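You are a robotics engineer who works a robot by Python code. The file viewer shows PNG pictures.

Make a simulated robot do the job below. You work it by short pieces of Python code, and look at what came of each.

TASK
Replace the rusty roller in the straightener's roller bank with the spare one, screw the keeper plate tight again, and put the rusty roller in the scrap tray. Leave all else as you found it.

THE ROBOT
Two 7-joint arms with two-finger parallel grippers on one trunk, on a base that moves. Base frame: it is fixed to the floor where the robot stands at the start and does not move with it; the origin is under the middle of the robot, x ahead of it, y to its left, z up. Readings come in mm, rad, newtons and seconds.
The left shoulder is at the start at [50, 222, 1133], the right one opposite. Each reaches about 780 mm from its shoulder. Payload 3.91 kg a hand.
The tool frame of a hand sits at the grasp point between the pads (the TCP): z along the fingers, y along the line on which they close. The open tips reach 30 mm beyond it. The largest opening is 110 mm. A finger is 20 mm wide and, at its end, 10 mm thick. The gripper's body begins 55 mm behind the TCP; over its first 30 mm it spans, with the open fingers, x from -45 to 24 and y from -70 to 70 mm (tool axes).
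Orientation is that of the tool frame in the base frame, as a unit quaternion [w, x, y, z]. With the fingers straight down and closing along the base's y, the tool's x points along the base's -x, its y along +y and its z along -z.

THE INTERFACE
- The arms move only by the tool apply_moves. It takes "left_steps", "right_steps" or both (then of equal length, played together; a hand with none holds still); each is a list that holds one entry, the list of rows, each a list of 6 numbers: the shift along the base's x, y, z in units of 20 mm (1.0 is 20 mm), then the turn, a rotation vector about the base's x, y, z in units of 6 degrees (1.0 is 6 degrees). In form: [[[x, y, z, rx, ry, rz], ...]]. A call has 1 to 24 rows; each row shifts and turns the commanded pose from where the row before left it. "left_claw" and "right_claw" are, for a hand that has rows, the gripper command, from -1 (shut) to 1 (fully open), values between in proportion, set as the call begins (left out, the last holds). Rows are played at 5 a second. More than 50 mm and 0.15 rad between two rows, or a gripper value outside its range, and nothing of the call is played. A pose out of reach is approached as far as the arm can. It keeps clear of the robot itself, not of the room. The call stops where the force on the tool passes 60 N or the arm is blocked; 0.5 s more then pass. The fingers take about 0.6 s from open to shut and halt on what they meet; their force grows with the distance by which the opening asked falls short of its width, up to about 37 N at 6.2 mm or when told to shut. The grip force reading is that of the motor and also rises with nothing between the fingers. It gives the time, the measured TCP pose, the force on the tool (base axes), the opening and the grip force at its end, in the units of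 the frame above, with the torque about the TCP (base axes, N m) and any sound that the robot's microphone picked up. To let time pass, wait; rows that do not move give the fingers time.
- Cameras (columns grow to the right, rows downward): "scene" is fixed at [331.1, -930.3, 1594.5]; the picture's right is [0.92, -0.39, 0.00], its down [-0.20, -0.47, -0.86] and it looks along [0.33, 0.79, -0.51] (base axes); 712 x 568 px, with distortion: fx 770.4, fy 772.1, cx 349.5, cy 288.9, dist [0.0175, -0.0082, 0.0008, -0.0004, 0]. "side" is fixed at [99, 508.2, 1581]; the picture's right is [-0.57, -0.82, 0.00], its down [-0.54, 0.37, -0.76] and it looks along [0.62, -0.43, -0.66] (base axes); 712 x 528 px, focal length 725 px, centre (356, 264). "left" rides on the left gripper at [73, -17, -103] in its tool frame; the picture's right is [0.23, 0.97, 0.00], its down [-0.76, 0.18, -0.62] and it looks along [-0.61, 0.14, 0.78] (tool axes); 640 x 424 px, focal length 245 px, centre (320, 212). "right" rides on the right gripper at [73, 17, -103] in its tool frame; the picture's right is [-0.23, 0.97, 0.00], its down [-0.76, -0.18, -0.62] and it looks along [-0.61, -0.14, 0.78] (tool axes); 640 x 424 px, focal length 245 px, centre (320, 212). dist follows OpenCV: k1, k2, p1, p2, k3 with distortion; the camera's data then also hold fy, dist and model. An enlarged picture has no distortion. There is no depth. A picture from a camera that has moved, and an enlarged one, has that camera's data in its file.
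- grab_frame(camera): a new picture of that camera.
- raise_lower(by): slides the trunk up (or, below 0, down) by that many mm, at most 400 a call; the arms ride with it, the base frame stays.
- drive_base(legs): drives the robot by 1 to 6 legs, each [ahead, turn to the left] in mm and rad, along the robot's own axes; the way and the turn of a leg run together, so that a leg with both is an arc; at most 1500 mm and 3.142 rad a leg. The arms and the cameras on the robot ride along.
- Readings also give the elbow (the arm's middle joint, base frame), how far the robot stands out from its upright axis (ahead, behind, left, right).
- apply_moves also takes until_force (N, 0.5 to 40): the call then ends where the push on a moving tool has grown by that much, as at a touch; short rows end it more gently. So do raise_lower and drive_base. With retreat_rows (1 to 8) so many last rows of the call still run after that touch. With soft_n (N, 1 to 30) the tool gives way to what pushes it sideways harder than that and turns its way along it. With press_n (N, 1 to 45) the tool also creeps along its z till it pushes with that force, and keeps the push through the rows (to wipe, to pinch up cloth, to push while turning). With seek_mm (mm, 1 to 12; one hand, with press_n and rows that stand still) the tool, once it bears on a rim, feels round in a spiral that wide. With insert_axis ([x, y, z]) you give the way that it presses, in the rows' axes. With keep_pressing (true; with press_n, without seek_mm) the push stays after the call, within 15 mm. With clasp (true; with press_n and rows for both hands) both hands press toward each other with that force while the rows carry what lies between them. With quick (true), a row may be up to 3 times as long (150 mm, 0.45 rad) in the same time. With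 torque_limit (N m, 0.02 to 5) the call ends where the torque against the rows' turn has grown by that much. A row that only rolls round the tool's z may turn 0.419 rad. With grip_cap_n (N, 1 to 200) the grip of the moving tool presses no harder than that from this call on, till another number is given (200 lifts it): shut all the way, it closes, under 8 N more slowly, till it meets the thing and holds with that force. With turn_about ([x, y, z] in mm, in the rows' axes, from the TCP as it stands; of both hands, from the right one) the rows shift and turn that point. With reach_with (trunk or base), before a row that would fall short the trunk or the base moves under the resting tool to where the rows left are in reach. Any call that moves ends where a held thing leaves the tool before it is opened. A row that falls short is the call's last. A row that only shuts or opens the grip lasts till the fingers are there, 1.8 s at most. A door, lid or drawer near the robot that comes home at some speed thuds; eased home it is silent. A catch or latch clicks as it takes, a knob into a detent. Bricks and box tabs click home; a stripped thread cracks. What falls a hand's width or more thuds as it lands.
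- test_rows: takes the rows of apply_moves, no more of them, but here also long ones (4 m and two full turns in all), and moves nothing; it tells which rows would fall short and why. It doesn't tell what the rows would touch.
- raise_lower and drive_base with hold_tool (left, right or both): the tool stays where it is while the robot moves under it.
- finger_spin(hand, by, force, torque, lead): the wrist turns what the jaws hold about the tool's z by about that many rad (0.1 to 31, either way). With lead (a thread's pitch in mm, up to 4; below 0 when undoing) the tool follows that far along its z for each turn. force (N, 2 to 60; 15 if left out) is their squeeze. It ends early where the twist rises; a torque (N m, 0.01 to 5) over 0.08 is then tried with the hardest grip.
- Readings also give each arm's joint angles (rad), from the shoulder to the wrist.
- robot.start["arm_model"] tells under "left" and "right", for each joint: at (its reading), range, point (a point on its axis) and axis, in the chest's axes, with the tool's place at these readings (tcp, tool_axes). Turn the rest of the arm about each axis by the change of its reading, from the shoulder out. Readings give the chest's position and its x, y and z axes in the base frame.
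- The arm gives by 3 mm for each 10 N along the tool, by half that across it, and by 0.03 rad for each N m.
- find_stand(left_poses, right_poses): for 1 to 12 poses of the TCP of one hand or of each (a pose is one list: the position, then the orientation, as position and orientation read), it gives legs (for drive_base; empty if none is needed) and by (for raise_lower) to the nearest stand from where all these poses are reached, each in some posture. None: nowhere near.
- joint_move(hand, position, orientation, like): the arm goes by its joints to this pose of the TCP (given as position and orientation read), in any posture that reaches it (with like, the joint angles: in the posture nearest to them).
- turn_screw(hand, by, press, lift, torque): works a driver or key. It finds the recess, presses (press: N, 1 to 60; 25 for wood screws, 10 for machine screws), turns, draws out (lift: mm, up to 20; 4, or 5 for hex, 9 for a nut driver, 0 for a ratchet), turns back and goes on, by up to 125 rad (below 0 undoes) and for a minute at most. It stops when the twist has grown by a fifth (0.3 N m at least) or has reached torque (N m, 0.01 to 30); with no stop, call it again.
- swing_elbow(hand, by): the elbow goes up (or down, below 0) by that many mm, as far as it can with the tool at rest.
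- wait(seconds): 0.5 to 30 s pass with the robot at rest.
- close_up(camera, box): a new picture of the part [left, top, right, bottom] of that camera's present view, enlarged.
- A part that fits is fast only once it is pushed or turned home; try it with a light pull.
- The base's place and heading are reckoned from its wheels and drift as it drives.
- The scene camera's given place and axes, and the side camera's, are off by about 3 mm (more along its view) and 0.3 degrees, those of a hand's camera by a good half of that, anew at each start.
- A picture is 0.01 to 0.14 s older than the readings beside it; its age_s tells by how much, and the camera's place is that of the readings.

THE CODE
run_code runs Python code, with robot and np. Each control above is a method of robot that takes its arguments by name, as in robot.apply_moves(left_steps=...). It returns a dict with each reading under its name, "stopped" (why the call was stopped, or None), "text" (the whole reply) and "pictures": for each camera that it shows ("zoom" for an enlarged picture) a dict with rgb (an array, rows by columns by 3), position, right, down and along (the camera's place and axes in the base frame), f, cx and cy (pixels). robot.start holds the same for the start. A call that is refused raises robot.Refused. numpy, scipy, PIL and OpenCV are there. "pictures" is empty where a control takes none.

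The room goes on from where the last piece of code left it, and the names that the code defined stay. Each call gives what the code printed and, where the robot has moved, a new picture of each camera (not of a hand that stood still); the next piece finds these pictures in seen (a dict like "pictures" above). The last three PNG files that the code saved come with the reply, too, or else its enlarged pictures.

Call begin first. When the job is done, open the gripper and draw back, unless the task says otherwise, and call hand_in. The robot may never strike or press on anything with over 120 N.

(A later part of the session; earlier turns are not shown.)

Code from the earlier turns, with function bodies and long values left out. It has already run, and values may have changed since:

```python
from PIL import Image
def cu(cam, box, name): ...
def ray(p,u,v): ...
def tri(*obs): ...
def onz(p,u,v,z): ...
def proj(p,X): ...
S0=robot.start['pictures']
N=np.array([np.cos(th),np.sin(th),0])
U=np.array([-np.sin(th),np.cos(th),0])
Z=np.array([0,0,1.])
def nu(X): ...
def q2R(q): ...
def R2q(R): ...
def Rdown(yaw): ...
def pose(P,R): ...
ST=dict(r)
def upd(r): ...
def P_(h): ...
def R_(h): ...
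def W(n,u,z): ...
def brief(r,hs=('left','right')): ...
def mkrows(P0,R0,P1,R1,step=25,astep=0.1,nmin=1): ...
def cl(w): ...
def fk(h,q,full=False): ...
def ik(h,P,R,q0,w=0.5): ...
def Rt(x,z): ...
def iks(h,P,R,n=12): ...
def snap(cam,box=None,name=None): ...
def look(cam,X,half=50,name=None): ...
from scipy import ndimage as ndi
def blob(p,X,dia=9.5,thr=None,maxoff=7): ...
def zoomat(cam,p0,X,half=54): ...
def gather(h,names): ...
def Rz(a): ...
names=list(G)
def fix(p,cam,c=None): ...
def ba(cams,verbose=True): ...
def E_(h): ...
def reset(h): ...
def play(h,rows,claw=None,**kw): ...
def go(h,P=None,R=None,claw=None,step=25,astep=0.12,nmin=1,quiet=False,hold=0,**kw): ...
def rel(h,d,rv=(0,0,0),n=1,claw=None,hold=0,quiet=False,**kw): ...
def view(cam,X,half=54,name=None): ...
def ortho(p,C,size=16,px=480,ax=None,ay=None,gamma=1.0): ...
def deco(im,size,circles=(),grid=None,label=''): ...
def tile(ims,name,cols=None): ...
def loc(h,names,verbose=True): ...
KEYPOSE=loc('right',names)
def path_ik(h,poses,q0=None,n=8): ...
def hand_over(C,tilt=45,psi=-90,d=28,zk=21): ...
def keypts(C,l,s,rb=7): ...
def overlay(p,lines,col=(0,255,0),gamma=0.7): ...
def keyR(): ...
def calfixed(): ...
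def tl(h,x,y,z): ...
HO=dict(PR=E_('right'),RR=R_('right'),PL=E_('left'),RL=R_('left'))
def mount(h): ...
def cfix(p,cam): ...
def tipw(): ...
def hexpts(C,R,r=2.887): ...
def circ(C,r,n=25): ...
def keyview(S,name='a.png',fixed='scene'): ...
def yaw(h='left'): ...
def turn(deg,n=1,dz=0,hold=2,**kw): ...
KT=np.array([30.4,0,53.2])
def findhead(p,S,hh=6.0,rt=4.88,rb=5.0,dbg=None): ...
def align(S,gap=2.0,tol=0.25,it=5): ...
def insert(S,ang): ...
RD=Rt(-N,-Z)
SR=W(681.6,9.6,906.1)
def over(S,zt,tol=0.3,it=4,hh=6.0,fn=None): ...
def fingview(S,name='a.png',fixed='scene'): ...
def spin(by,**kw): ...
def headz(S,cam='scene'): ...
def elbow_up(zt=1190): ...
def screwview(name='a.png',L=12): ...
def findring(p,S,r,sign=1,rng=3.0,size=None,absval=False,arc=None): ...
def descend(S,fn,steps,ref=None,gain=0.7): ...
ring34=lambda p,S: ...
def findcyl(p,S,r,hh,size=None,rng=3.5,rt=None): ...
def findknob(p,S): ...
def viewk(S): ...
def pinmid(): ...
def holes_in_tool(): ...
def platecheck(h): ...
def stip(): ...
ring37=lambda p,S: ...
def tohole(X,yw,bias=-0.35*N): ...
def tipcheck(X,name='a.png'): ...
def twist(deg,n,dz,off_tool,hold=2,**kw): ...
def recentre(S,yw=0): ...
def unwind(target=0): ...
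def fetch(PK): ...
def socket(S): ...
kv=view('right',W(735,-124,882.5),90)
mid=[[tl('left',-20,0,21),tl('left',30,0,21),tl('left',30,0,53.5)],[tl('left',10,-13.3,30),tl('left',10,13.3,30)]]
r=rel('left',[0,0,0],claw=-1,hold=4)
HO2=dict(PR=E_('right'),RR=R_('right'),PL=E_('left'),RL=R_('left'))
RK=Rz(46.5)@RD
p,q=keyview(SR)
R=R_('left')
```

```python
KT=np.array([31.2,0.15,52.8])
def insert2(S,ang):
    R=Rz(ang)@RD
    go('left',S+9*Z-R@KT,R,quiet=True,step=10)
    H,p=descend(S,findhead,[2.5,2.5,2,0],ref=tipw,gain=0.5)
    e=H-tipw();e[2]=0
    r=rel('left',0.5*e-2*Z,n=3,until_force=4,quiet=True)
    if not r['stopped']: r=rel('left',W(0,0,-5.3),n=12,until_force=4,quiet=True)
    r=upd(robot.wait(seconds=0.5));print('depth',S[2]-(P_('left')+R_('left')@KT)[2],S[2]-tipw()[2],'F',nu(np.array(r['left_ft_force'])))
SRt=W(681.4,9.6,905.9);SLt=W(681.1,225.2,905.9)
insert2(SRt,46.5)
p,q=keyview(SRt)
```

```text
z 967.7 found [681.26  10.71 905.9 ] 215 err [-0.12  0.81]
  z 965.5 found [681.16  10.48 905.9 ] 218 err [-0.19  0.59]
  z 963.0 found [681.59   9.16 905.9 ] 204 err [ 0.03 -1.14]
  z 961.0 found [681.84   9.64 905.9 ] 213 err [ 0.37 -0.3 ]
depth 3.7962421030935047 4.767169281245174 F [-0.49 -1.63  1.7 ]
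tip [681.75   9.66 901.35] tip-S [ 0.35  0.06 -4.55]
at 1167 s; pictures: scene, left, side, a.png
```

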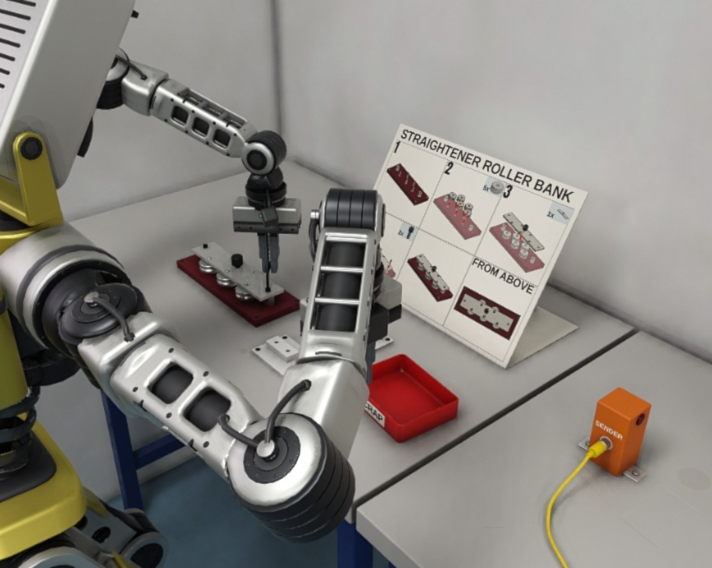

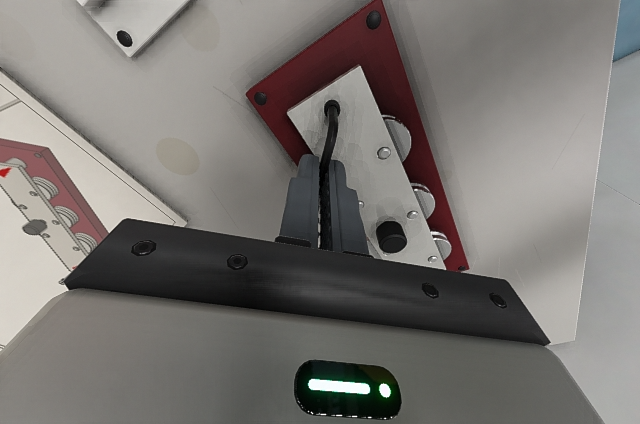

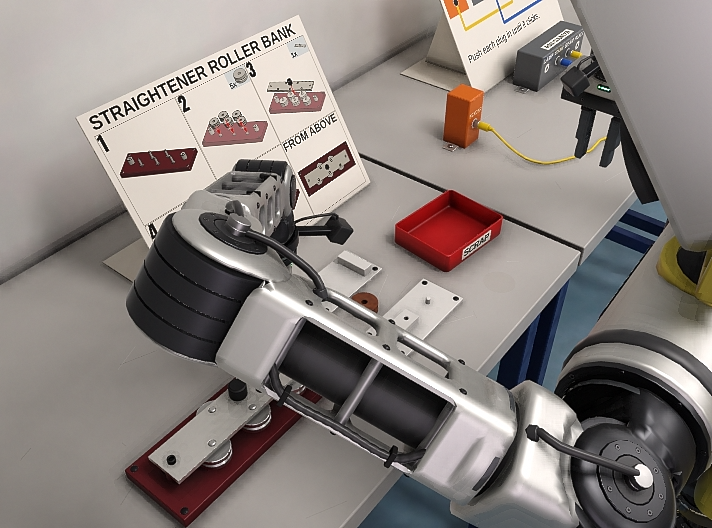

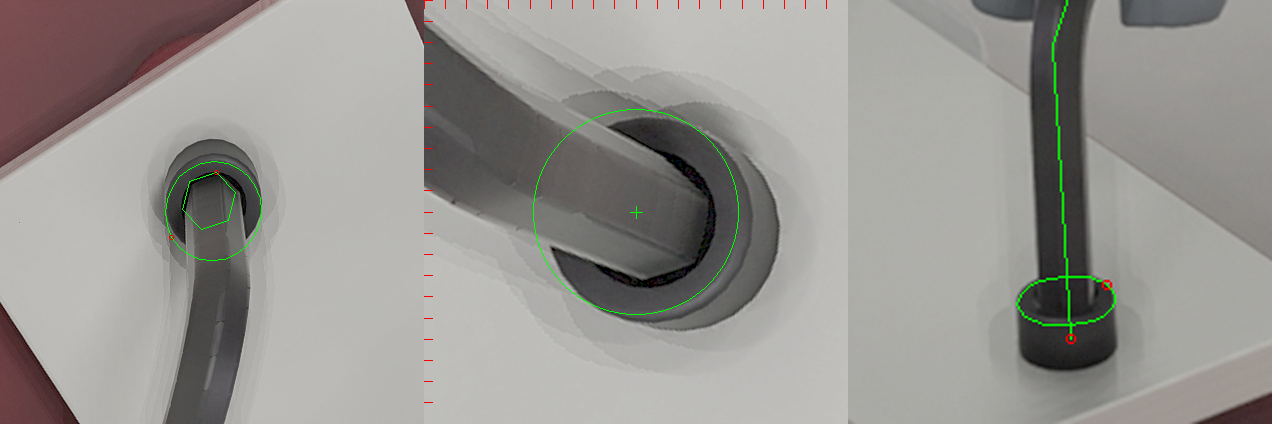

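```python
def tighten(T=0.5,nmax=36,st=-5):
    ts=[]
    for i in range(nmax):
        t,r=turn(st,n=2,dz=st/360,hold=2);ts.append(t)
        if r['bad'] or r['left_width']>4.7 or t>T+0.12 or(len(ts)>1 and min(ts[-2:])>T-0.04):break
        if 'crack' in r['text']:print(r['text']);break
    return ts
ts=tighten()
p,q=keyview(SRt)
```

```text
yaw 41.9 Tscrew 0.00 Tz -0.01 Ftool [ 1.65  0.4  -0.5 ] Ttool [0.01 0.13 0.01] w 3.8 g 36.9 z 955.3  []
yaw 36.8 Tscrew -0.01 Tz 0.01 Ftool [ 2.5  -0.48 -1.51] Ttool [-0.01  0.16 -0.01] w 3.8 g 36.8 z 956.2  []
yaw 32.2 Tscrew 0.06 Tz 0.06 Ftool [ 2.55  0.04 -0.6 ] Ttool [-0.02  0.13 -0.06] w 3.8 g 36.7 z 954.9  []
yaw 27.0 Tscrew 0.10 Tz 0.06 Ftool [ 1.73  1.27 -3.09] Ttool [-0.    0.18 -0.06] w 3.8 g 36.8 z 954.4  []
yaw 22.0 Tscrew 0.11 Tz 0.08 Ftool [ 2.47  1.09 -2.19] Ttool [-0.03  0.14 -0.08] w 3.8 g 37.4 z 954.6  []
yaw 17.0 Tscrew 0.16 Tz 0.14 Ftool [ 1.67  0.77 -2.39] Ttool [ 0.01  0.06 -0.14] w 3.8 g 37.5 z 954.2  []
yaw 12.0 Tscrew 0.14 Tz 0.10 Ftool [ 0.27  1.18 -1.69] Ttool [-0.02 -0.   -0.1 ] w 3.8 g 36.9 z 955.6  []
yaw 7.0 Tscrew 0.17 Tz 0.16 Ftool [-0.07  0.42 -0.9 ] Ttool [ 0.02 -0.04 -0.16] w 3.8 g 37.5 z 955.3  []
yaw 2.0 Tscrew 0.18 Tz 0.17 Ftool [-0.48  0.17 -2.7 ] Ttool [ 0.02  0.02 -0.17] w 3.8 g 36.9 z 955.3  []
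yaw -3.1 Tscrew 0.17 Tz 0.14 Ftool [-0.04  1.03 -2.59] Ttool [-0.02 -0.03 -0.14] w 3.8 g 36.9 z 954.9  []
yaw -7.9 Tscrew 0.14 Tz 0.14 Ftool [ 0.98  0.17 -2.9 ] Ttool [ 0.04  0.08 -0.14] w 3.8 g 37.2 z 955.0  []
yaw -13.1 Tscrew 0.29 Tz 0.24 Ftool [ 1.3   1.7  -2.38] Ttool [ 0.01  0.06 -0.24] w 3.8 g 37.0 z 955.6  []
yaw -18.2 Tscrew 0.17 Tz 0.15 Ftool [ 0.12  0.81 -2.9 ] Ttool [-0.01 -0.03 -0.15] w 3.8 g 37.0 z 954.9  []
yaw -22.8 Tscrew 0.31 Tz 0.27 Ftool [ 0.62  1.16 -2.79] Ttool [-0.01 -0.01 -0.27] w 3.8 g 37.3 z 955.3  []
yaw -27.8 Tscrew 0.25 Tz 0.23 Ftool [ 1.78  0.79 -2.79] Ttool [-0.01  0.04 -0.23] w 3.8 g 37.1 z 955.2  []
yaw -32.8 Tscrew 0.23 Tz 0.23 Ftool [ 2.53  0.14 -3.3 ] Ttool [-0.03  0.05 -0.23] w 3.8 g 37.1 z 954.3  []
yaw -37.6 Tscrew 0.27 Tz 0.27 Ftool [ 0.85  0.01 -2.8 ] Ttool [ 0.02  0.01 -0.27] w 3.8 g 37.1 z 955.3  []
yaw -42.7 Tscrew 0.37 Tz 0.34 Ftool [ 1.98  1.16 -3.5 ] Ttool [ 0.03 -0.01 -0.34] w 3.8 g 36.8 z 954.6  []
yaw -47.7 Tscrew 0.36 Tz 0.32 Ftool [ 1.31  1.44 -2.69] Ttool [-0.04 -0.02 -0.32] w 3.8 g 37.1 z 953.6  []
yaw -52.8 Tscrew 0.33 Tz 0.31 Ftool [ 1.24  0.73 -3.4 ] Ttool [-0.04  0.05 -0.31] w 3.8 g 37.5 z 954.3  []
yaw -57.5 Tscrew 0.32 Tz 0.33 Ftool [ 2.27 -0.24 -2.91] Ttool [-0.01  0.04 -0.33] w 3.8 g 36.8 z 954.5  []
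yaw -62.6 Tscrew 0.33 Tz 0.31 Ftool [ 1.27  0.57 -2.1 ] Ttool [-0.02 -0.01 -0.31] w 3.8 g 36.8 z 954.8  []
yaw -67.8 Tscrew 0.42 Tz 0.38 Ftool [ 1.35  1.37 -2.09] Ttool [-0.08 -0.07 -0.38] w 3.8 g 36.6 z 954.6  []
yaw -72.6 Tscrew 0.42 Tz 0.37 Ftool [ 3.44  1.89 -3.29] Ttool [-0.03  0.02 -0.37] w 3.8 g 37.5 z 955.3  []
yaw -77.6 Tscrew 0.41 Tz 0.39 Ftool [ 2.07  0.62 -3.3 ] Ttool [-0.02  0.03 -0.39] w 4.1 g 36.7 z 955.0  []
yaw -82.6 Tscrew 0.47 Tz 0.43 Ftool [ 3.01  1.36 -1.3 ] Ttool [-0.03 -0.03 -0.43] w 4.1 g 37.5 z 954.1  []
yaw -87.5 Tscrew 0.52 Tz 0.51 Ftool [ 2.12  0.25 -3.11] Ttool [ 0.02 -0.04 -0.51] w 4.1 g 37.2 z 955.0  []
tip [682.22   9.04 901.87] tip-S [ 0.82 -0.56 -4.03]
at 1191 s; pictures: scene, left, side, a.png
```

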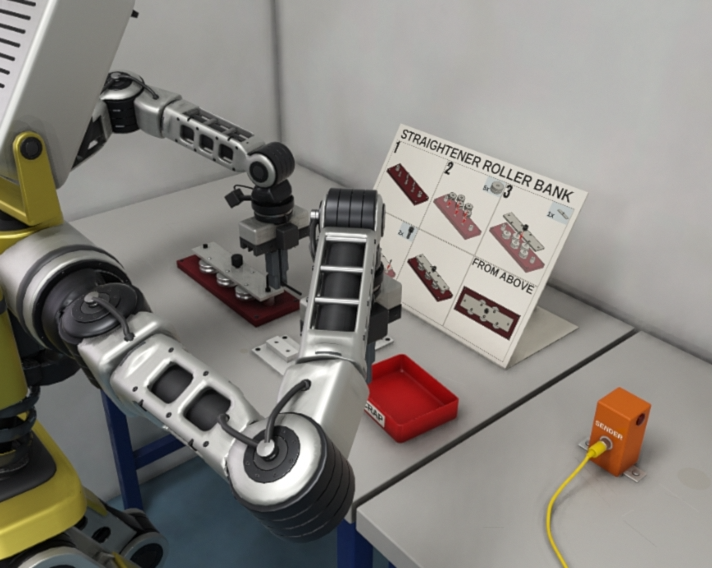

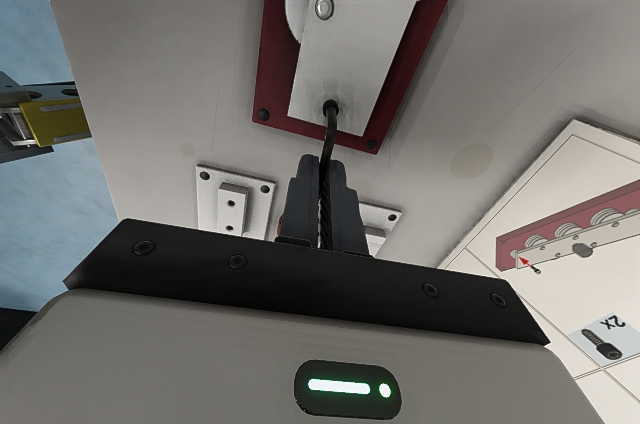

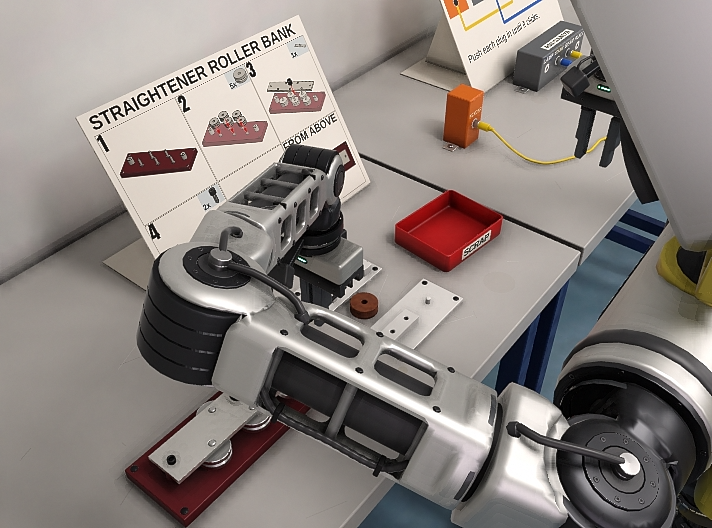

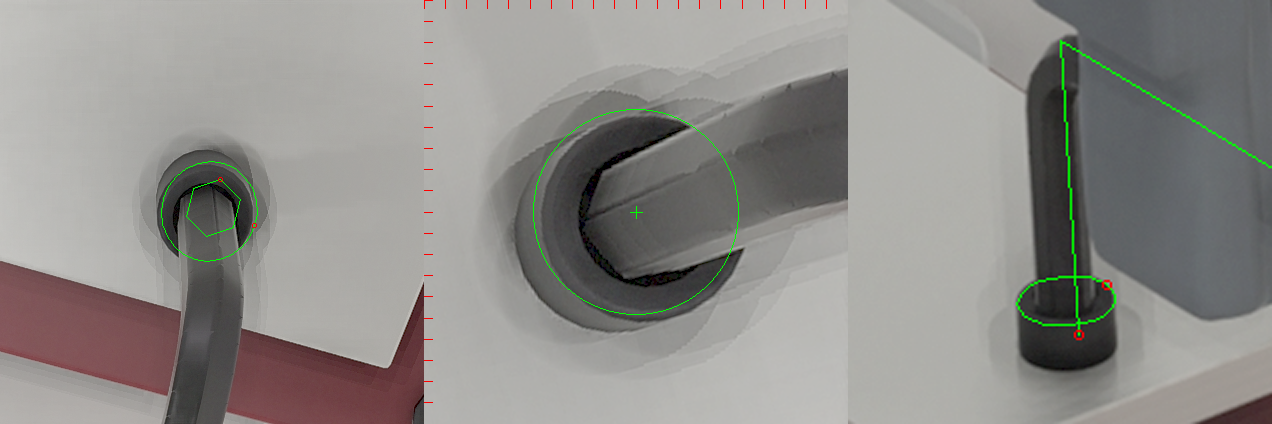

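```python
t,r=turn(6,n=2,hold=2)
r=rel('left',[0,0,9],n=9,until_force=8)
rel('left',[0,0,40],n=4,quiet=True)
RK=Rz(45.5)@RD
go('left',SRt+60*Z-RD@KT,RD,quiet=True)
go('left',SLt+60*Z-RK@KT,RK,quiet=True)
go('left',SLt+20*Z-RK@KT,RK,quiet=True,step=8)
p=view('left',tipw());R=R_('left');Image.fromarray(deco(ortho(p,tipw(),12,480,ax=-R[:,1],ay=R[:,0],gamma=0.5),12,[2.887])).save('b.png')
```

```text
yaw -82.6 Tscrew 0.01 Tz 0.03 Ftool [ 0.96 -0.64 -3.6 ] Ttool [ 0.07  0.13 -0.03] w 3.7 g 37.1 z 954.4  []
t=1194.4 stopped=None
 left nu=[686.61 -21.26 964.  ] F=[ 0.14 -0.57 -0.1 ] T=[-0.02 -0.03 -0.01] w=3.7 g=37.7 q=[ 1.89  0.34 -1.92  1.61  1.86 -1.32 -0.26]
 >> left joints allow a turn about the tool's z of: [2.793, -3.665]
  est [686.11 -21.41 963.84]
at 1203 s; pictures: scene, left, side, b.png
```

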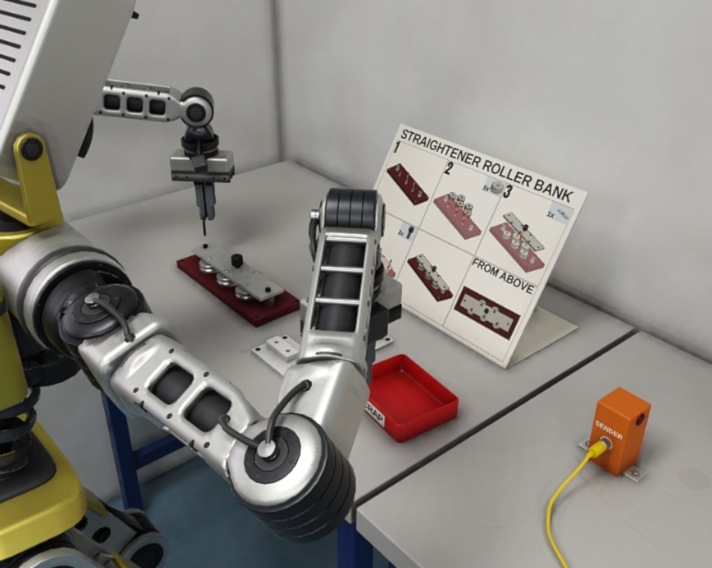

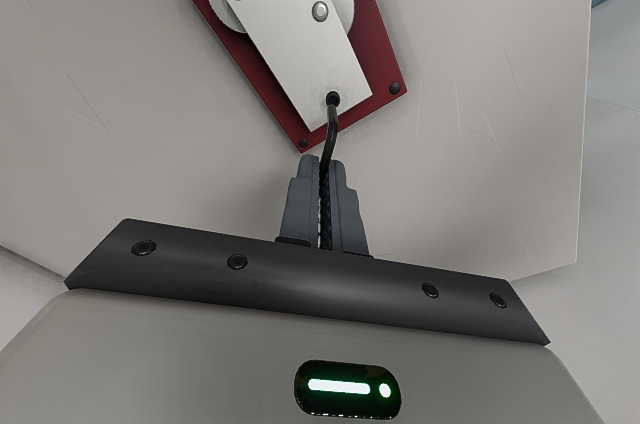

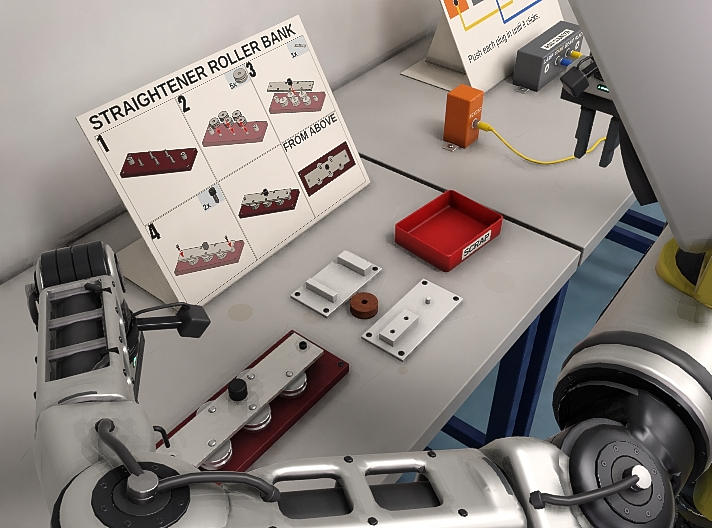

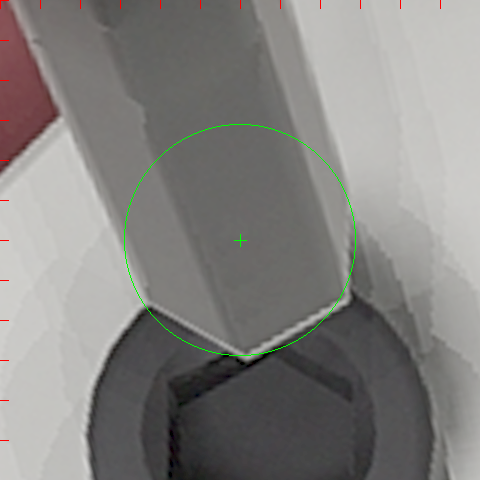

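```python
KT=np.array([31.3,-0.05,52.8])
insert2(SLt,45.5)
d=SLt[2]-(P_('left')+R_('left')@KT)[2]
if d>2.6:
    ts=tighten(nmax=42)
p,q=keyview(SLt)
```

```text
z 967.8 found [681.21 226.35 905.9 ] 214 err [-0.54  0.88]
  z 965.4 found [681.14 226.34 905.9 ] 212 err [-0.5   0.57]
  z 962.5 found [681.61 226.35 905.9 ] 216 err [0.25 0.41]
  z 960.3 found [681.87 226.55 905.9 ] 223 err [0.52 0.29]
t=1209.6 stopped=stopped in row 12 (left hand): the force on the tool changed by as much as was asked; the commanded pose now lies on the row's line, as far along as the tool got
 left nu=[703.28 248.52 955.  ] F=[-0.13 -0.8   1.7 ] T=[-0.04 -0.01  0.03] w=3.7 g=37.6 q=[ 2.    0.96 -2.13  1.63  1.8  -1.36  1.36]
 >> left joints allow a turn about the tool's z of: [4.363, -1.745]
 >> stopped in row 12 (left hand): the force on the tool changed by as much as was asked; the commanded pose now lies on the row's line, as far along as the tool got
  est [703.28 248.52 955.  ]
depth 3.8389040671684143 3.8389040671684143 F [ 0.59 -0.8   0.3 ]
yaw 40.5 Tscrew -0.03 Tz -0.02 Ftool [ 1.2  -0.17 -0.01] Ttool [0.01 0.03 0.02] w 3.7 g 37.4 z 955.1  []
yaw 35.4 Tscrew 0.03 Tz 0.03 Ftool [2.71 0.05 2.8 ] Ttool [ 0.03 -0.03 -0.03] w 3.7 g 37.2 z 955.1  []
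yaw 30.6 Tscrew 0.09 Tz 0.02 Ftool [-0.37  2.25 -0.29] Ttool [-0.07 -0.03 -0.02] w 3.7 g 36.9 z 955.0  []
yaw 25.6 Tscrew 0.07 Tz 0.08 Ftool [ 3.25 -0.15 -0.21] Ttool [-0.01  0.   -0.08] w 3.7 g 36.7 z 955.1  []
yaw 20.5 Tscrew 0.08 Tz 0.11 Ftool [ 1.02 -1.    2.69] Ttool [ 0.03 -0.11 -0.11] w 3.7 g 36.7 z 955.3  []
yaw 15.6 Tscrew 0.14 Tz 0.13 Ftool [0.96 0.37 0.59] Ttool [ 0.04 -0.08 -0.13] w 3.7 g 36.5 z 955.9  []
yaw 10.5 Tscrew 0.11 Tz 0.09 Ftool [ 2.32  0.52 -1.11] Ttool [-0.06  0.04 -0.09] w 3.7 g 36.6 z 955.3  []
yaw 5.5 Tscrew 0.20 Tz 0.17 Ftool [3.45 1.07 1.1 ] Ttool [ 0.03 -0.04 -0.17] w 3.7 g 36.5 z 954.6  []
yaw 0.4 Tscrew 0.18 Tz 0.14 Ftool [2.35 1.25 2.29] Ttool [-0.04 -0.1  -0.14] w 3.7 g 36.7 z 954.8  []
yaw -4.5 Tscrew 0.17 Tz 0.18 Ftool [ 1.01 -0.39  0.6 ] Ttool [-0.04 -0.06 -0.18] w 3.7 g 36.6 z 956.7  []
yaw -9.5 Tscrew 0.15 Tz 0.18 Ftool [ 0.94 -1.09 -0.4 ] Ttool [ 0.02 -0.03 -0.18] w 3.7 g 37.1 z 955.2  []
yaw -14.5 Tscrew 0.19 Tz 0.22 Ftool [ 0.83 -0.87 -0.1 ] Ttool [-0.01  0.01 -0.22] w 3.7 g 37.5 z 955.2  []
yaw -19.3 Tscrew 0.11 Tz 0.13 Ftool [ 1.17 -0.56 -0.4 ] Ttool [-0.05 -0.08 -0.13] w 3.7 g 37.3 z 955.0  []
yaw -24.6 Tscrew 0.27 Tz 0.18 Ftool [ 0.5   2.86 -0.5 ] Ttool [-0.1  -0.09 -0.18] w 3.7 g 37.6 z 955.6  []
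yaw -29.5 Tscrew 0.17 Tz 0.20 Ftool [-0.34 -1.05  0.8 ] Ttool [ 0.06 -0.14 -0.2 ] w 3.7 g 36.7 z 955.1  []
yaw -34.9 Tscrew 0.32 Tz 0.31 Ftool [-0.57  0.19  0.6 ] Ttool [ 0.04 -0.15 -0.31] w 3.7 g 36.8 z 955.6  []
yaw -39.4 Tscrew 0.25 Tz 0.24 Ftool [ 0.49  0.44 -2.7 ] Ttool [ 0.01 -0.   -0.24] w 3.7 g 36.6 z 956.0  []
yaw -44.7 Tscrew 0.24 Tz 0.26 Ftool [ 1.18 -0.52 -1.81] Ttool [-0.02 -0.08 -0.26] w 3.7 g 37.0 z 955.6  []
yaw -49.5 Tscrew 0.18 Tz 0.22 Ftool [ 1.39 -1.14 -2.21] Ttool [ 0.01 -0.03 -0.22] w 3.7 g 37.4 z 955.2  []
yaw -54.6 Tscrew 0.29 Tz 0.26 Ftool [-0.71  1.05 -0.8 ] Ttool [-0.04 -0.18 -0.26] w 3.7 g 37.2 z 955.5  []
yaw -59.5 Tscrew 0.33 Tz 0.31 Ftool [-0.81  0.75 -0.29] Ttool [-0.02 -0.12 -0.31] w 3.7 g 36.7 z 956.0  []
yaw -64.2 Tscrew 0.32 Tz 0.35 Ftool [-0.26 -0.91 -0.4 ] Ttool [-0.03 -0.11 -0.35] w 3.7 g 37.1 z 954.4  []
yaw -69.5 Tscrew 0.34 Tz 0.36 Ftool [-0.88 -0.67 -1.9 ] Ttool [-0.   -0.06 -0.36] w 4.0 g 37.1 z 955.9  []
yaw -74.3 Tscrew 0.44 Tz 0.48 Ftool [-2.   -1.15  0.02] Ttool [ 0.03 -0.04 -0.48] w 4.0 g 36.3 z 955.6  []
yaw -79.8 Tscrew 0.39 Tz 0.41 Ftool [ 0.77 -0.62  0.7 ] Ttool [-0.02  0.04 -0.41] w 4.0 g 37.7 z 955.6  []
yaw -84.4 Tscrew 0.42 Tz 0.46 Ftool [ 0.05 -1.17 -0.1 ] Ttool [ 0.07 -0.02 -0.46] w 4.0 g 37.3 z 955.6  []
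yaw -89.4 Tscrew 0.41 Tz 0.42 Ftool [-0.39 -0.43 -0.1 ] Ttool [ 0.01 -0.01 -0.42] w 4.0 g 37.5 z 955.7  []
yaw -94.7 Tscrew 0.48 Tz 0.42 Ftool [-2.03  1.82 -0.27] Ttool [-0.04 -0.07 -0.42] w 4.0 g 37.2 z 957.0  []
yaw -99.7 Tscrew 0.44 Tz 0.43 Ftool [ 0.15  0.32 -2.8 ] Ttool [-0.04  0.12 -0.43] w 4.0 g 36.8 z 955.7  []
yaw -104.6 Tscrew 0.48 Tz 0.47 Ftool [-0.82  0.28 -2.9 ] Ttool [-0.   -0.01 -0.47] w 4.0 g 36.9 z 955.5  []
yaw -109.4 Tscrew 0.56 Tz 0.49 Ftool [-1.31  2.18 -2.38] Ttool [-0.04 -0.   -0.49] w 4.0 g 36.6 z 955.8  []
tip [681.75 225.63 902.78] tip-S [ 0.65  0.43 -3.12]
at 1238 s; pictures: scene, left, side, a.png
```

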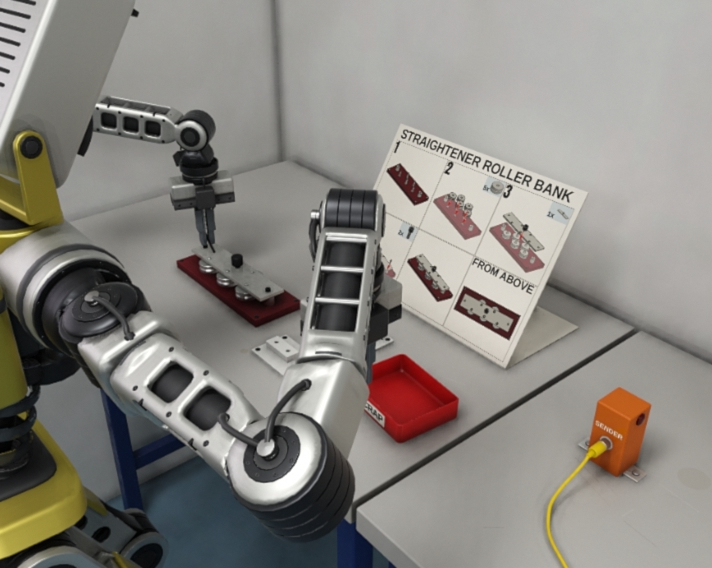

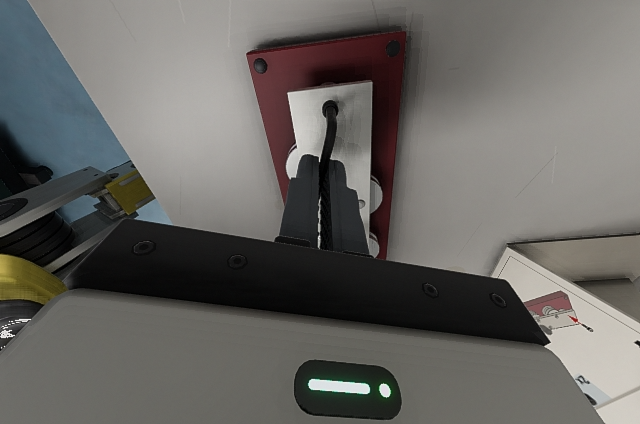

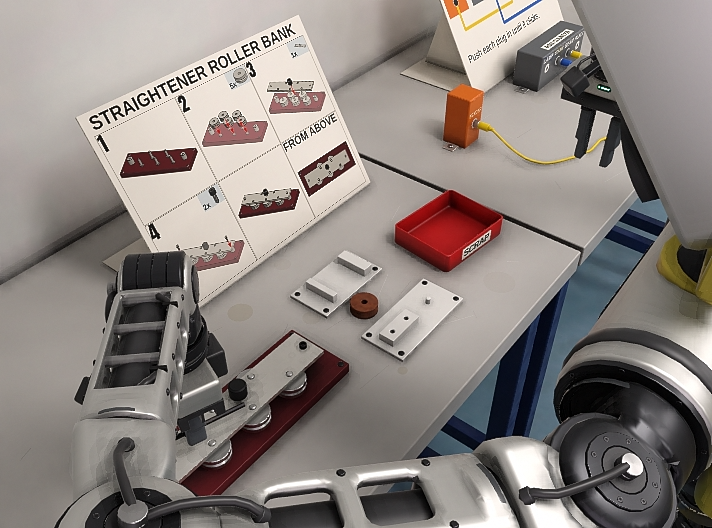

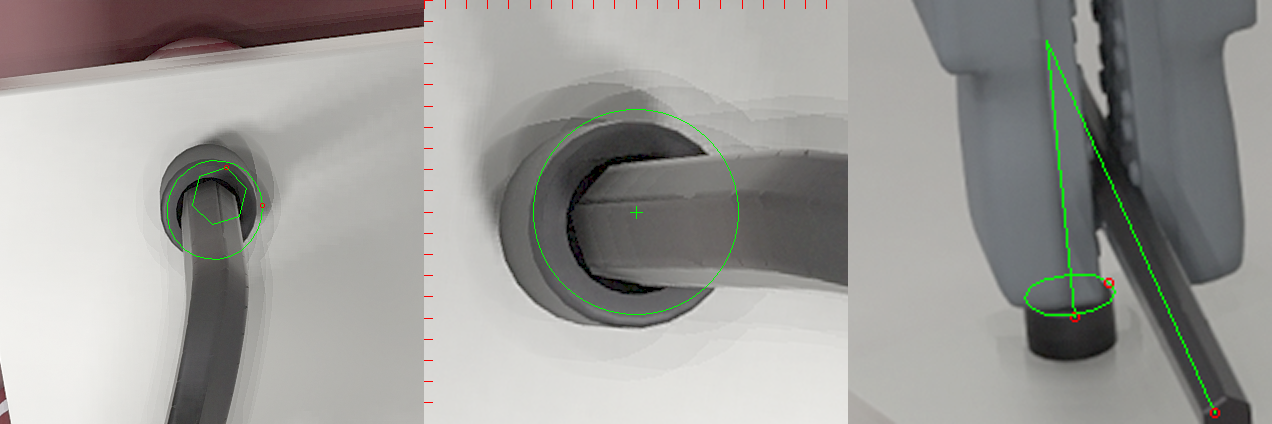

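```python
t,r=turn(6,n=2,hold=2)
r=rel('left',[0,0,9],n=9,until_force=8)
rel('left',[0,0,40],n=4,quiet=True)
go('left',SLt+W(62,16,100),RD,quiet=True)
def socket2(S):
    go('left',S+W(62,16,85),RD,quiet=True)
    return socket_here(S)
def socket_here(S):
    p=view('left',S);H,n=findhead(p,S)
    g=ndi.gaussian_filter(ortho(p,H,10,400).astype(float).mean(2),1.5)
    gy,gx=np.gradient(g);yy,xx=np.mgrid[:400,:400];rr=np.hypot(xx-199.5,yy-199.5)/40
    m=(rr>2.0)&(rr<3.0);a=np.arctan2(-gy,gx)[m];w=(gx**2+gy**2)[m]
    ang=np.degrees(np.angle((w*np.exp(6j*a)).sum()))/6;print('socket angle %.1f'%ang)
    return deco(ortho(p,H,16,400,gamma=0.45),16,[4.88],label='%.1f'%ang)
i1=socket2(SLt);upd(robot.wait(seconds=15));i2=socket_here(SLt);i3=socket2(SRt)
tile([i1,i2,i3],'a.png')
```

```text
yaw -104.4 Tscrew -0.02 Tz -0.02 Ftool [-0.6  -0.03 -1.5 ] Ttool [-0.05  0.02  0.02] w 3.7 g 36.6 z 955.3  []
t=1241.6 stopped=None
 left nu=[674.17 195.65 964.8 ] F=[-0.48  0.14 -0.5 ] T=[ 0.    0.   -0.04] w=3.7 g=36.9 q=[ 1.91  0.96 -1.95  1.81  1.74 -1.44 -1.03]
 >> left joints allow a turn about the tool's z of: [1.92, -4.014]
  est [673.95 195.64 964.66]
socket angle 20.8
socket angle 20.8
socket angle -18.5
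at 1264 s; pictures: scene, left, side, a.png
```

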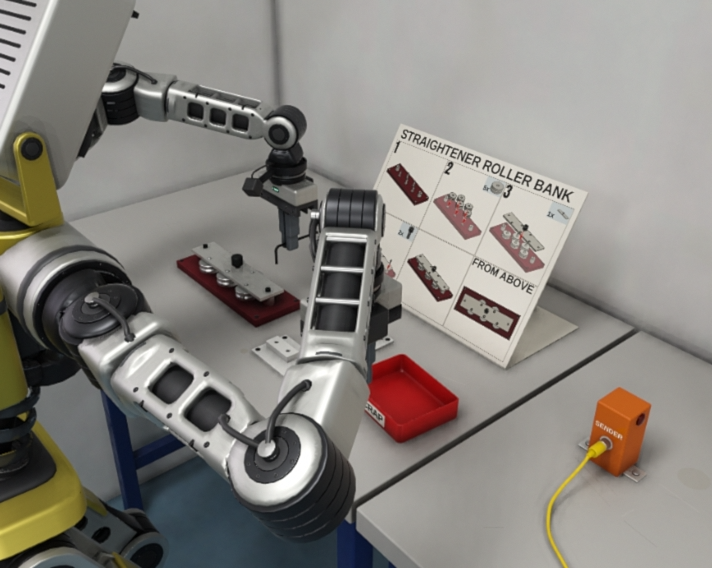

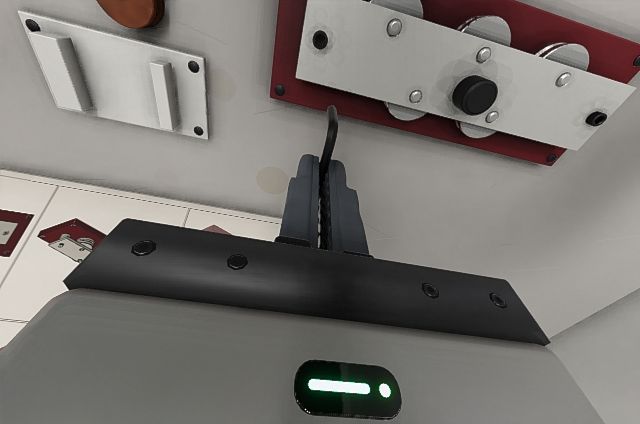

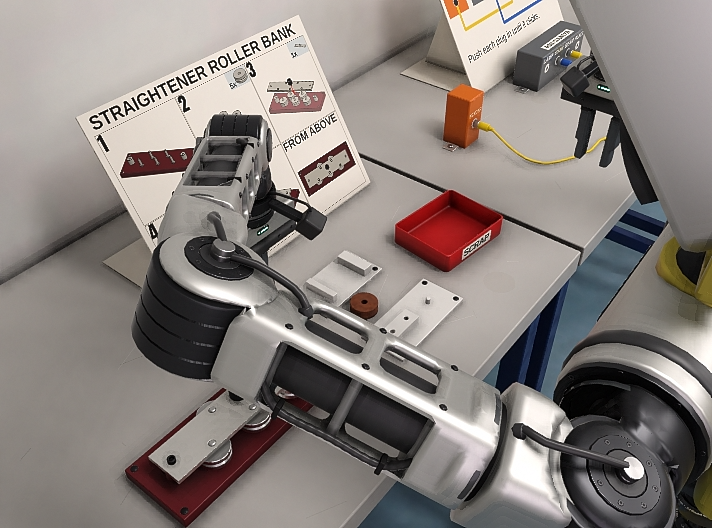

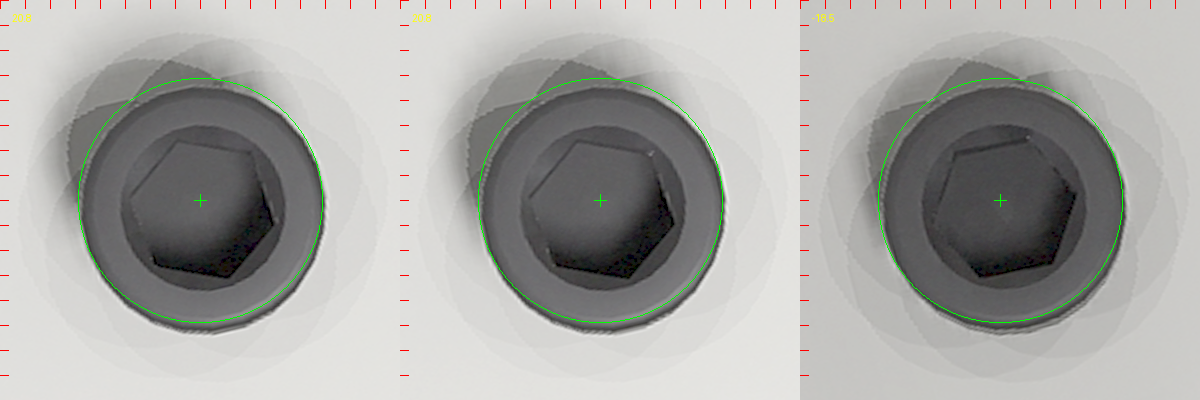

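```python
go('left',W(690,10,1040),RD,quiet=True)
go('left',HO2['PL']-30*HO2['RL'][:,2],HO2['RL'],quiet=True,step=15)
go('left',HO2['PL'],HO2['RL'],step=8,quiet=True)
go('right',W(600,-330,1090),Rt(N,-Z),quiet=True,claw=cl(26))
go('right',HO2['PR']-70*HO2['RR'][:,2],HO2['RR'],quiet=True)
go('right',HO2['PR']-25*HO2['RR'][:,2],HO2['RR'],step=10,until_force=5,quiet=True)
go('right',HO2['PR'],HO2['RR'],step=5,until_force=4)
p=view('right',tl('right',15,0,25),70)
midR=[[tl('right',-20,0,23.3),tl('right',29.3,0,23.3)],[tl('right',10,-13.2,30),tl('right',10,13.2,30)]]
tile([overlay(p,midR),overlay(view('scene',tl('right',-15,0,23),60),midR)],'a.png')
```

```text
t=1277.3 stopped=None
 right nu=[ 681.37 -105.6  1017.5 ] F=[-0.9  -0.57  0.4 ] T=[ 0.01  0.02 -0.02] w=26.3 g=0.1 q=[ 1.5   0.74 -1.41  1.79 -1.17  1.02  0.96]
 >> right joints allow a turn about the tool's z of: [2.967, -4.014]
  est [ 681.51 -105.72 1016.71] rot err [-0.09  0.09  0.41]
at 1277 s; pictures: scene, right, left, side, a.png
```

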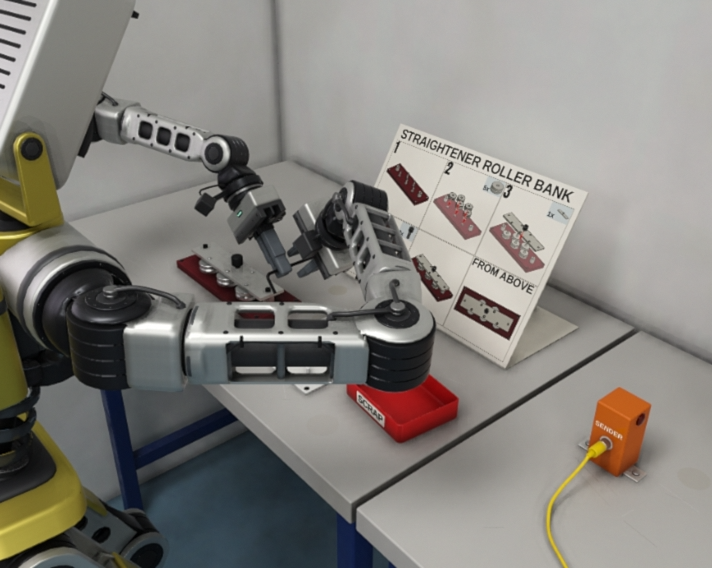

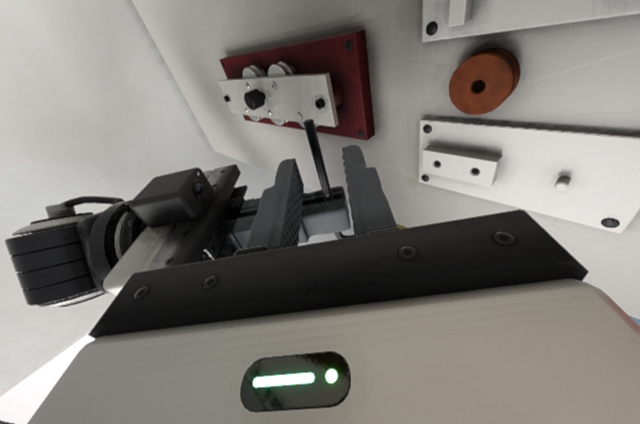

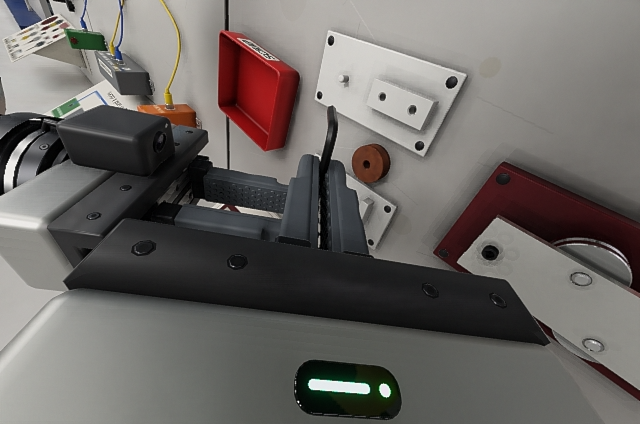

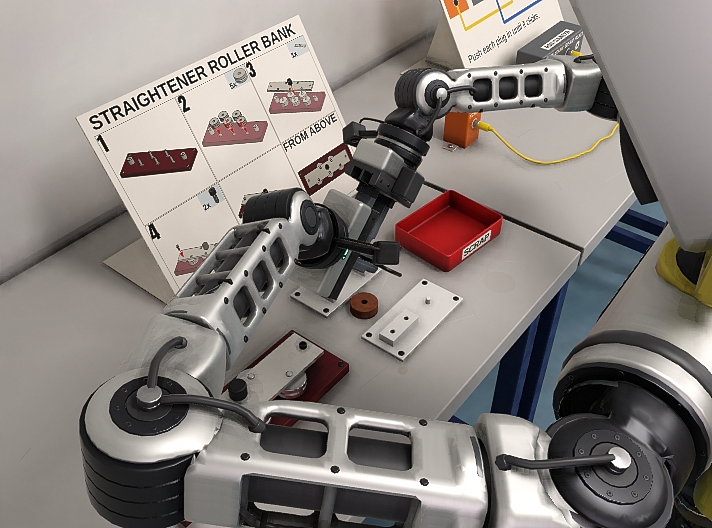

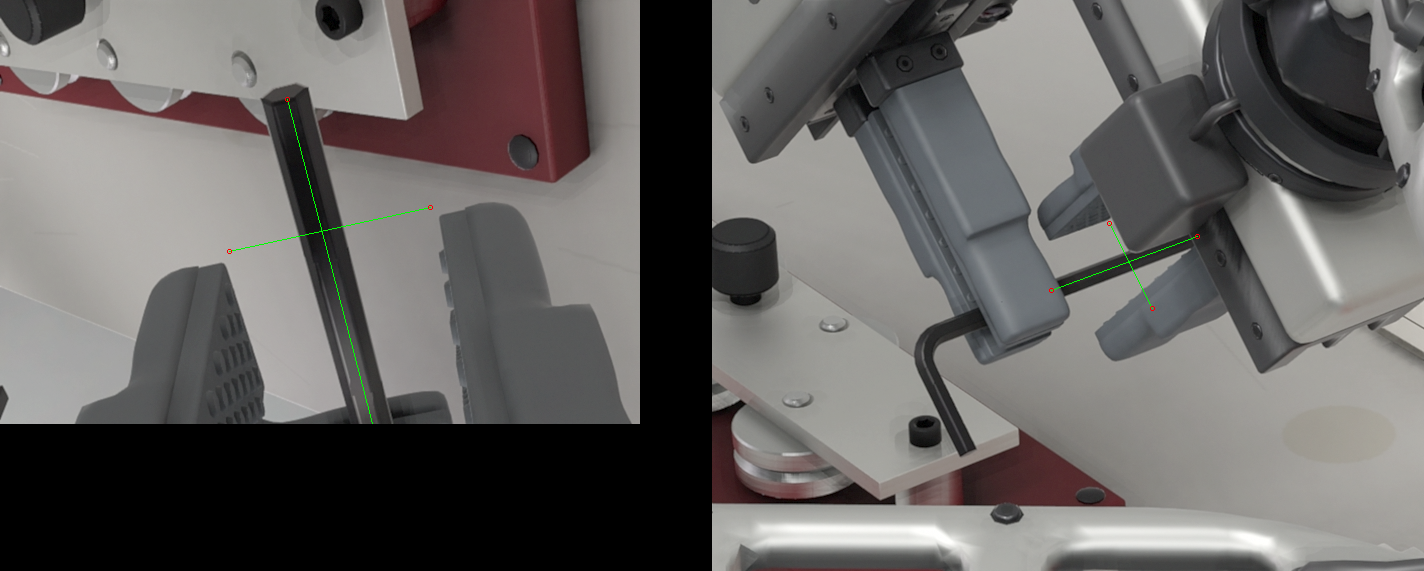

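```python
rel('right',[0,0,0],claw=cl(10),hold=2,quiet=True)
r=rel('right',[0,0,0],claw=-1,hold=4)
assert ST['right_width']>2.5 and ST['right_grasp_force']>30
rel('left',[0,0,0],claw=cl(26),hold=3,quiet=True)
rel('left',-70*R_('left')[:,2],n=8,quiet=True)
go('left',W(560,230,1080),RD,quiet=True)
go('right',W(725,-124,1000),Rt(U,-Z),quiet=True,step=15,astep=0.1)
go('right',KEYPOSE+12*Z-1.2*U,Rt(U,-Z),step=10)
X=loc('right',names)
e=KEYPOSE-1.0*U-X;e[2]=-7
rel('right',e,n=3,quiet=True,until_force=2.5)
r=rel('right',W(0,0,-8),n=16,until_force=2.5)
sv=view('side',W(745,-140,880),60,'c.png')
if ST['right_width']>2.5 and E_('right')[2]<908:
    rel('right',[0,0,0],claw=cl(20),hold=3,quiet=True)
    rel('right',[0,0,45],n=6,quiet=True)
    go('right',W(688,-125,960),RD,claw=cl(56),quiet=True)
    RU=W(687.7,-124.9,876)
    p=view('right',RU,75);H,n=findring(p,RU,19.9,absval=True,rng=4);print(nu(H),n)
    Image.fromarray(deco(ortho(p,H,56,500,gamma=0.7),56,[20])).save('a.png')
```

```text
t=1279.6 stopped=None
 right nu=[ 681.4  -105.51 1017.5 ] F=[-0.14  0.57 -0.9 ] T=[-0.02 -0.01  0.02] w=4.1 g=36.8 q=[ 1.5   0.74 -1.41  1.79 -1.17  1.02  0.95]
 >> right joints allow a turn about the tool's z of: [2.967, -4.014]
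  est [ 681.74 -105.39 1016.88]
t=1291.6 stopped=None
 right nu=[ 738.28 -124.02  917.7 ] F=[ 0.8  -0.13  0.4 ] T=[-0.02  0.02  0.  ] w=4.1 g=36.9 q=[ 1.56  0.31 -1.64  1.36 -1.56  1.5  -0.5 ]
 >> right joints allow a turn about the tool's z of: [3.491, -2.443]
  est [ 737.24 -124.68  917.7 ] rot err [-0.23  0.12  0.15]
loc ['kb1', 'kb3', 'sbA', 'sbB'] true-est [ 0.07  1.12 -0.88] true [ 737.2  -123.08  916.7 ] read [ 738.28 -124.02  917.7 ]
t=1294.8 stopped=stopped in row 9 (right hand): the force on the tool changed by as much as was asked; the commanded pose now lies on the row's line, as far along as the tool got
 right nu=[ 736.58 -126.54  909.6 ] F=[-0.19  0.06 -0.5 ] T=[-0.04  0.02  0.  ] w=4.1 g=37.3 q=[ 1.55  0.32 -1.65  1.37 -1.57  1.49 -0.5 ]
 >> right joints allow a turn about the tool's z of: [3.491, -2.443]
 >> stopped in row 9 (right hand): the force on the tool changed by as much as was asked; the commanded pose now lies on the row's line, as far along as the tool got
  est [ 736.58 -126.54  909.6 ]
at 1295 s; pictures: scene, right, left, side, c.png
```

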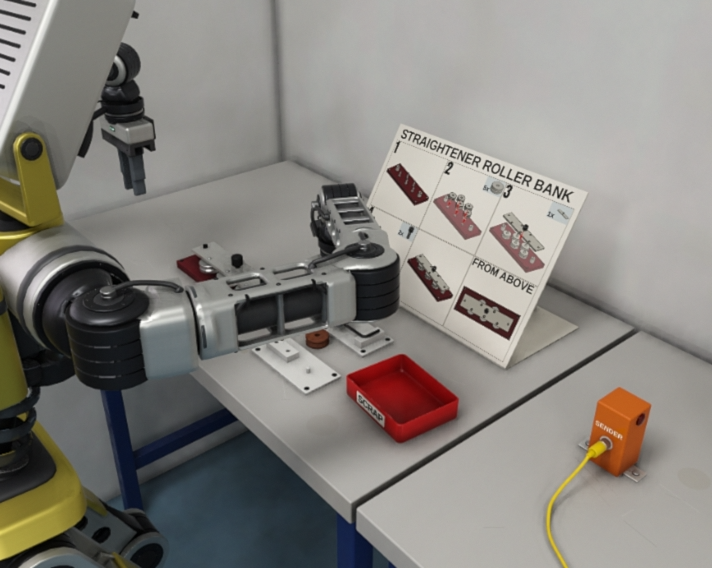

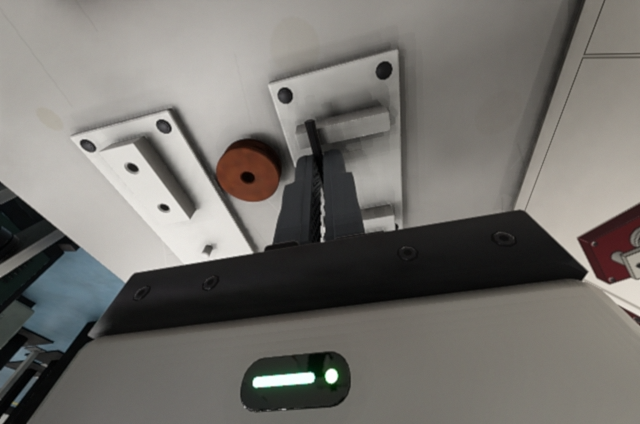

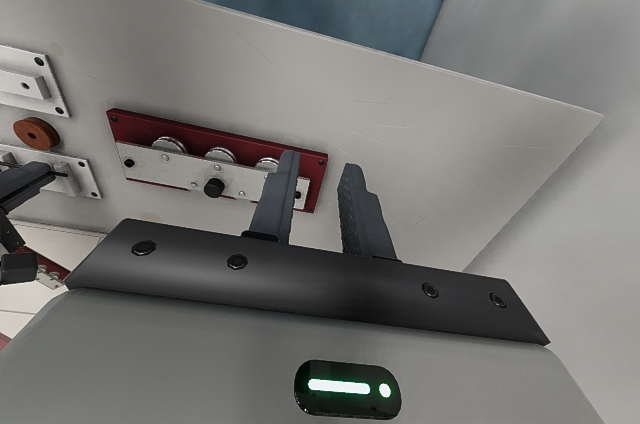

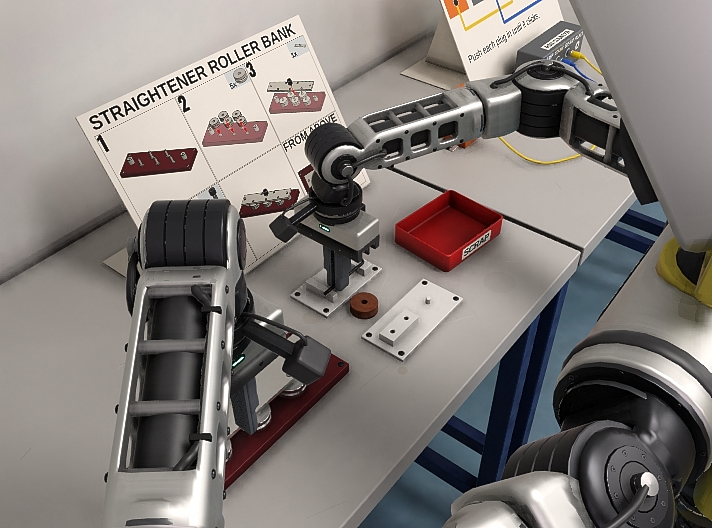

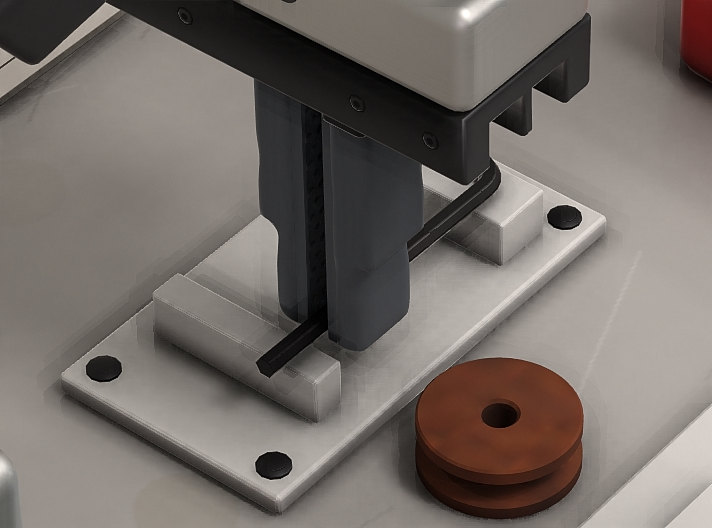

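```python
rel('right',[0,0,-0.8],hold=1,quiet=True)
rel('right',[0,0,0],claw=cl(20),hold=3,quiet=True)
rel('right',[0,0,45],n=6,quiet=True)
go('right',W(688,-125,965),RD,claw=cl(56),quiet=True)
go('right',W(688,-125,925),RD,quiet=True,step=8)
RU=W(687.7,-124.9,876)
p=view('right',RU,75);H,n=findring(p,RU,19.9,absval=True,rng=4);print(nu(H),n,nu(E_('right')))
Image.fromarray(deco(ortho(p,H,56,500,gamma=0.7),56,[20])).save('a.png')
pt=cfix(snap('side'),'side');ps_=cfix(snap('scene'),'scene')
print([nu(onz(fix(S0['side'],'side'),*uv,894)) for uv in[(451,256),(395,225),(451,189),(503,218)]])
```

```text
[ 688.3  -123.98  876.  ] 0.56 [ 687.59 -124.19  925.12]
[array([ 635.96, -265.26,  894.  ]), array([ 744.51, -274.17,  894.  ]), array([ 729.58, -410.16,  894.  ]), array([ 622.6 , -394.08,  894.  ])]
at 1303 s; pictures: scene, right, side, a.png
```

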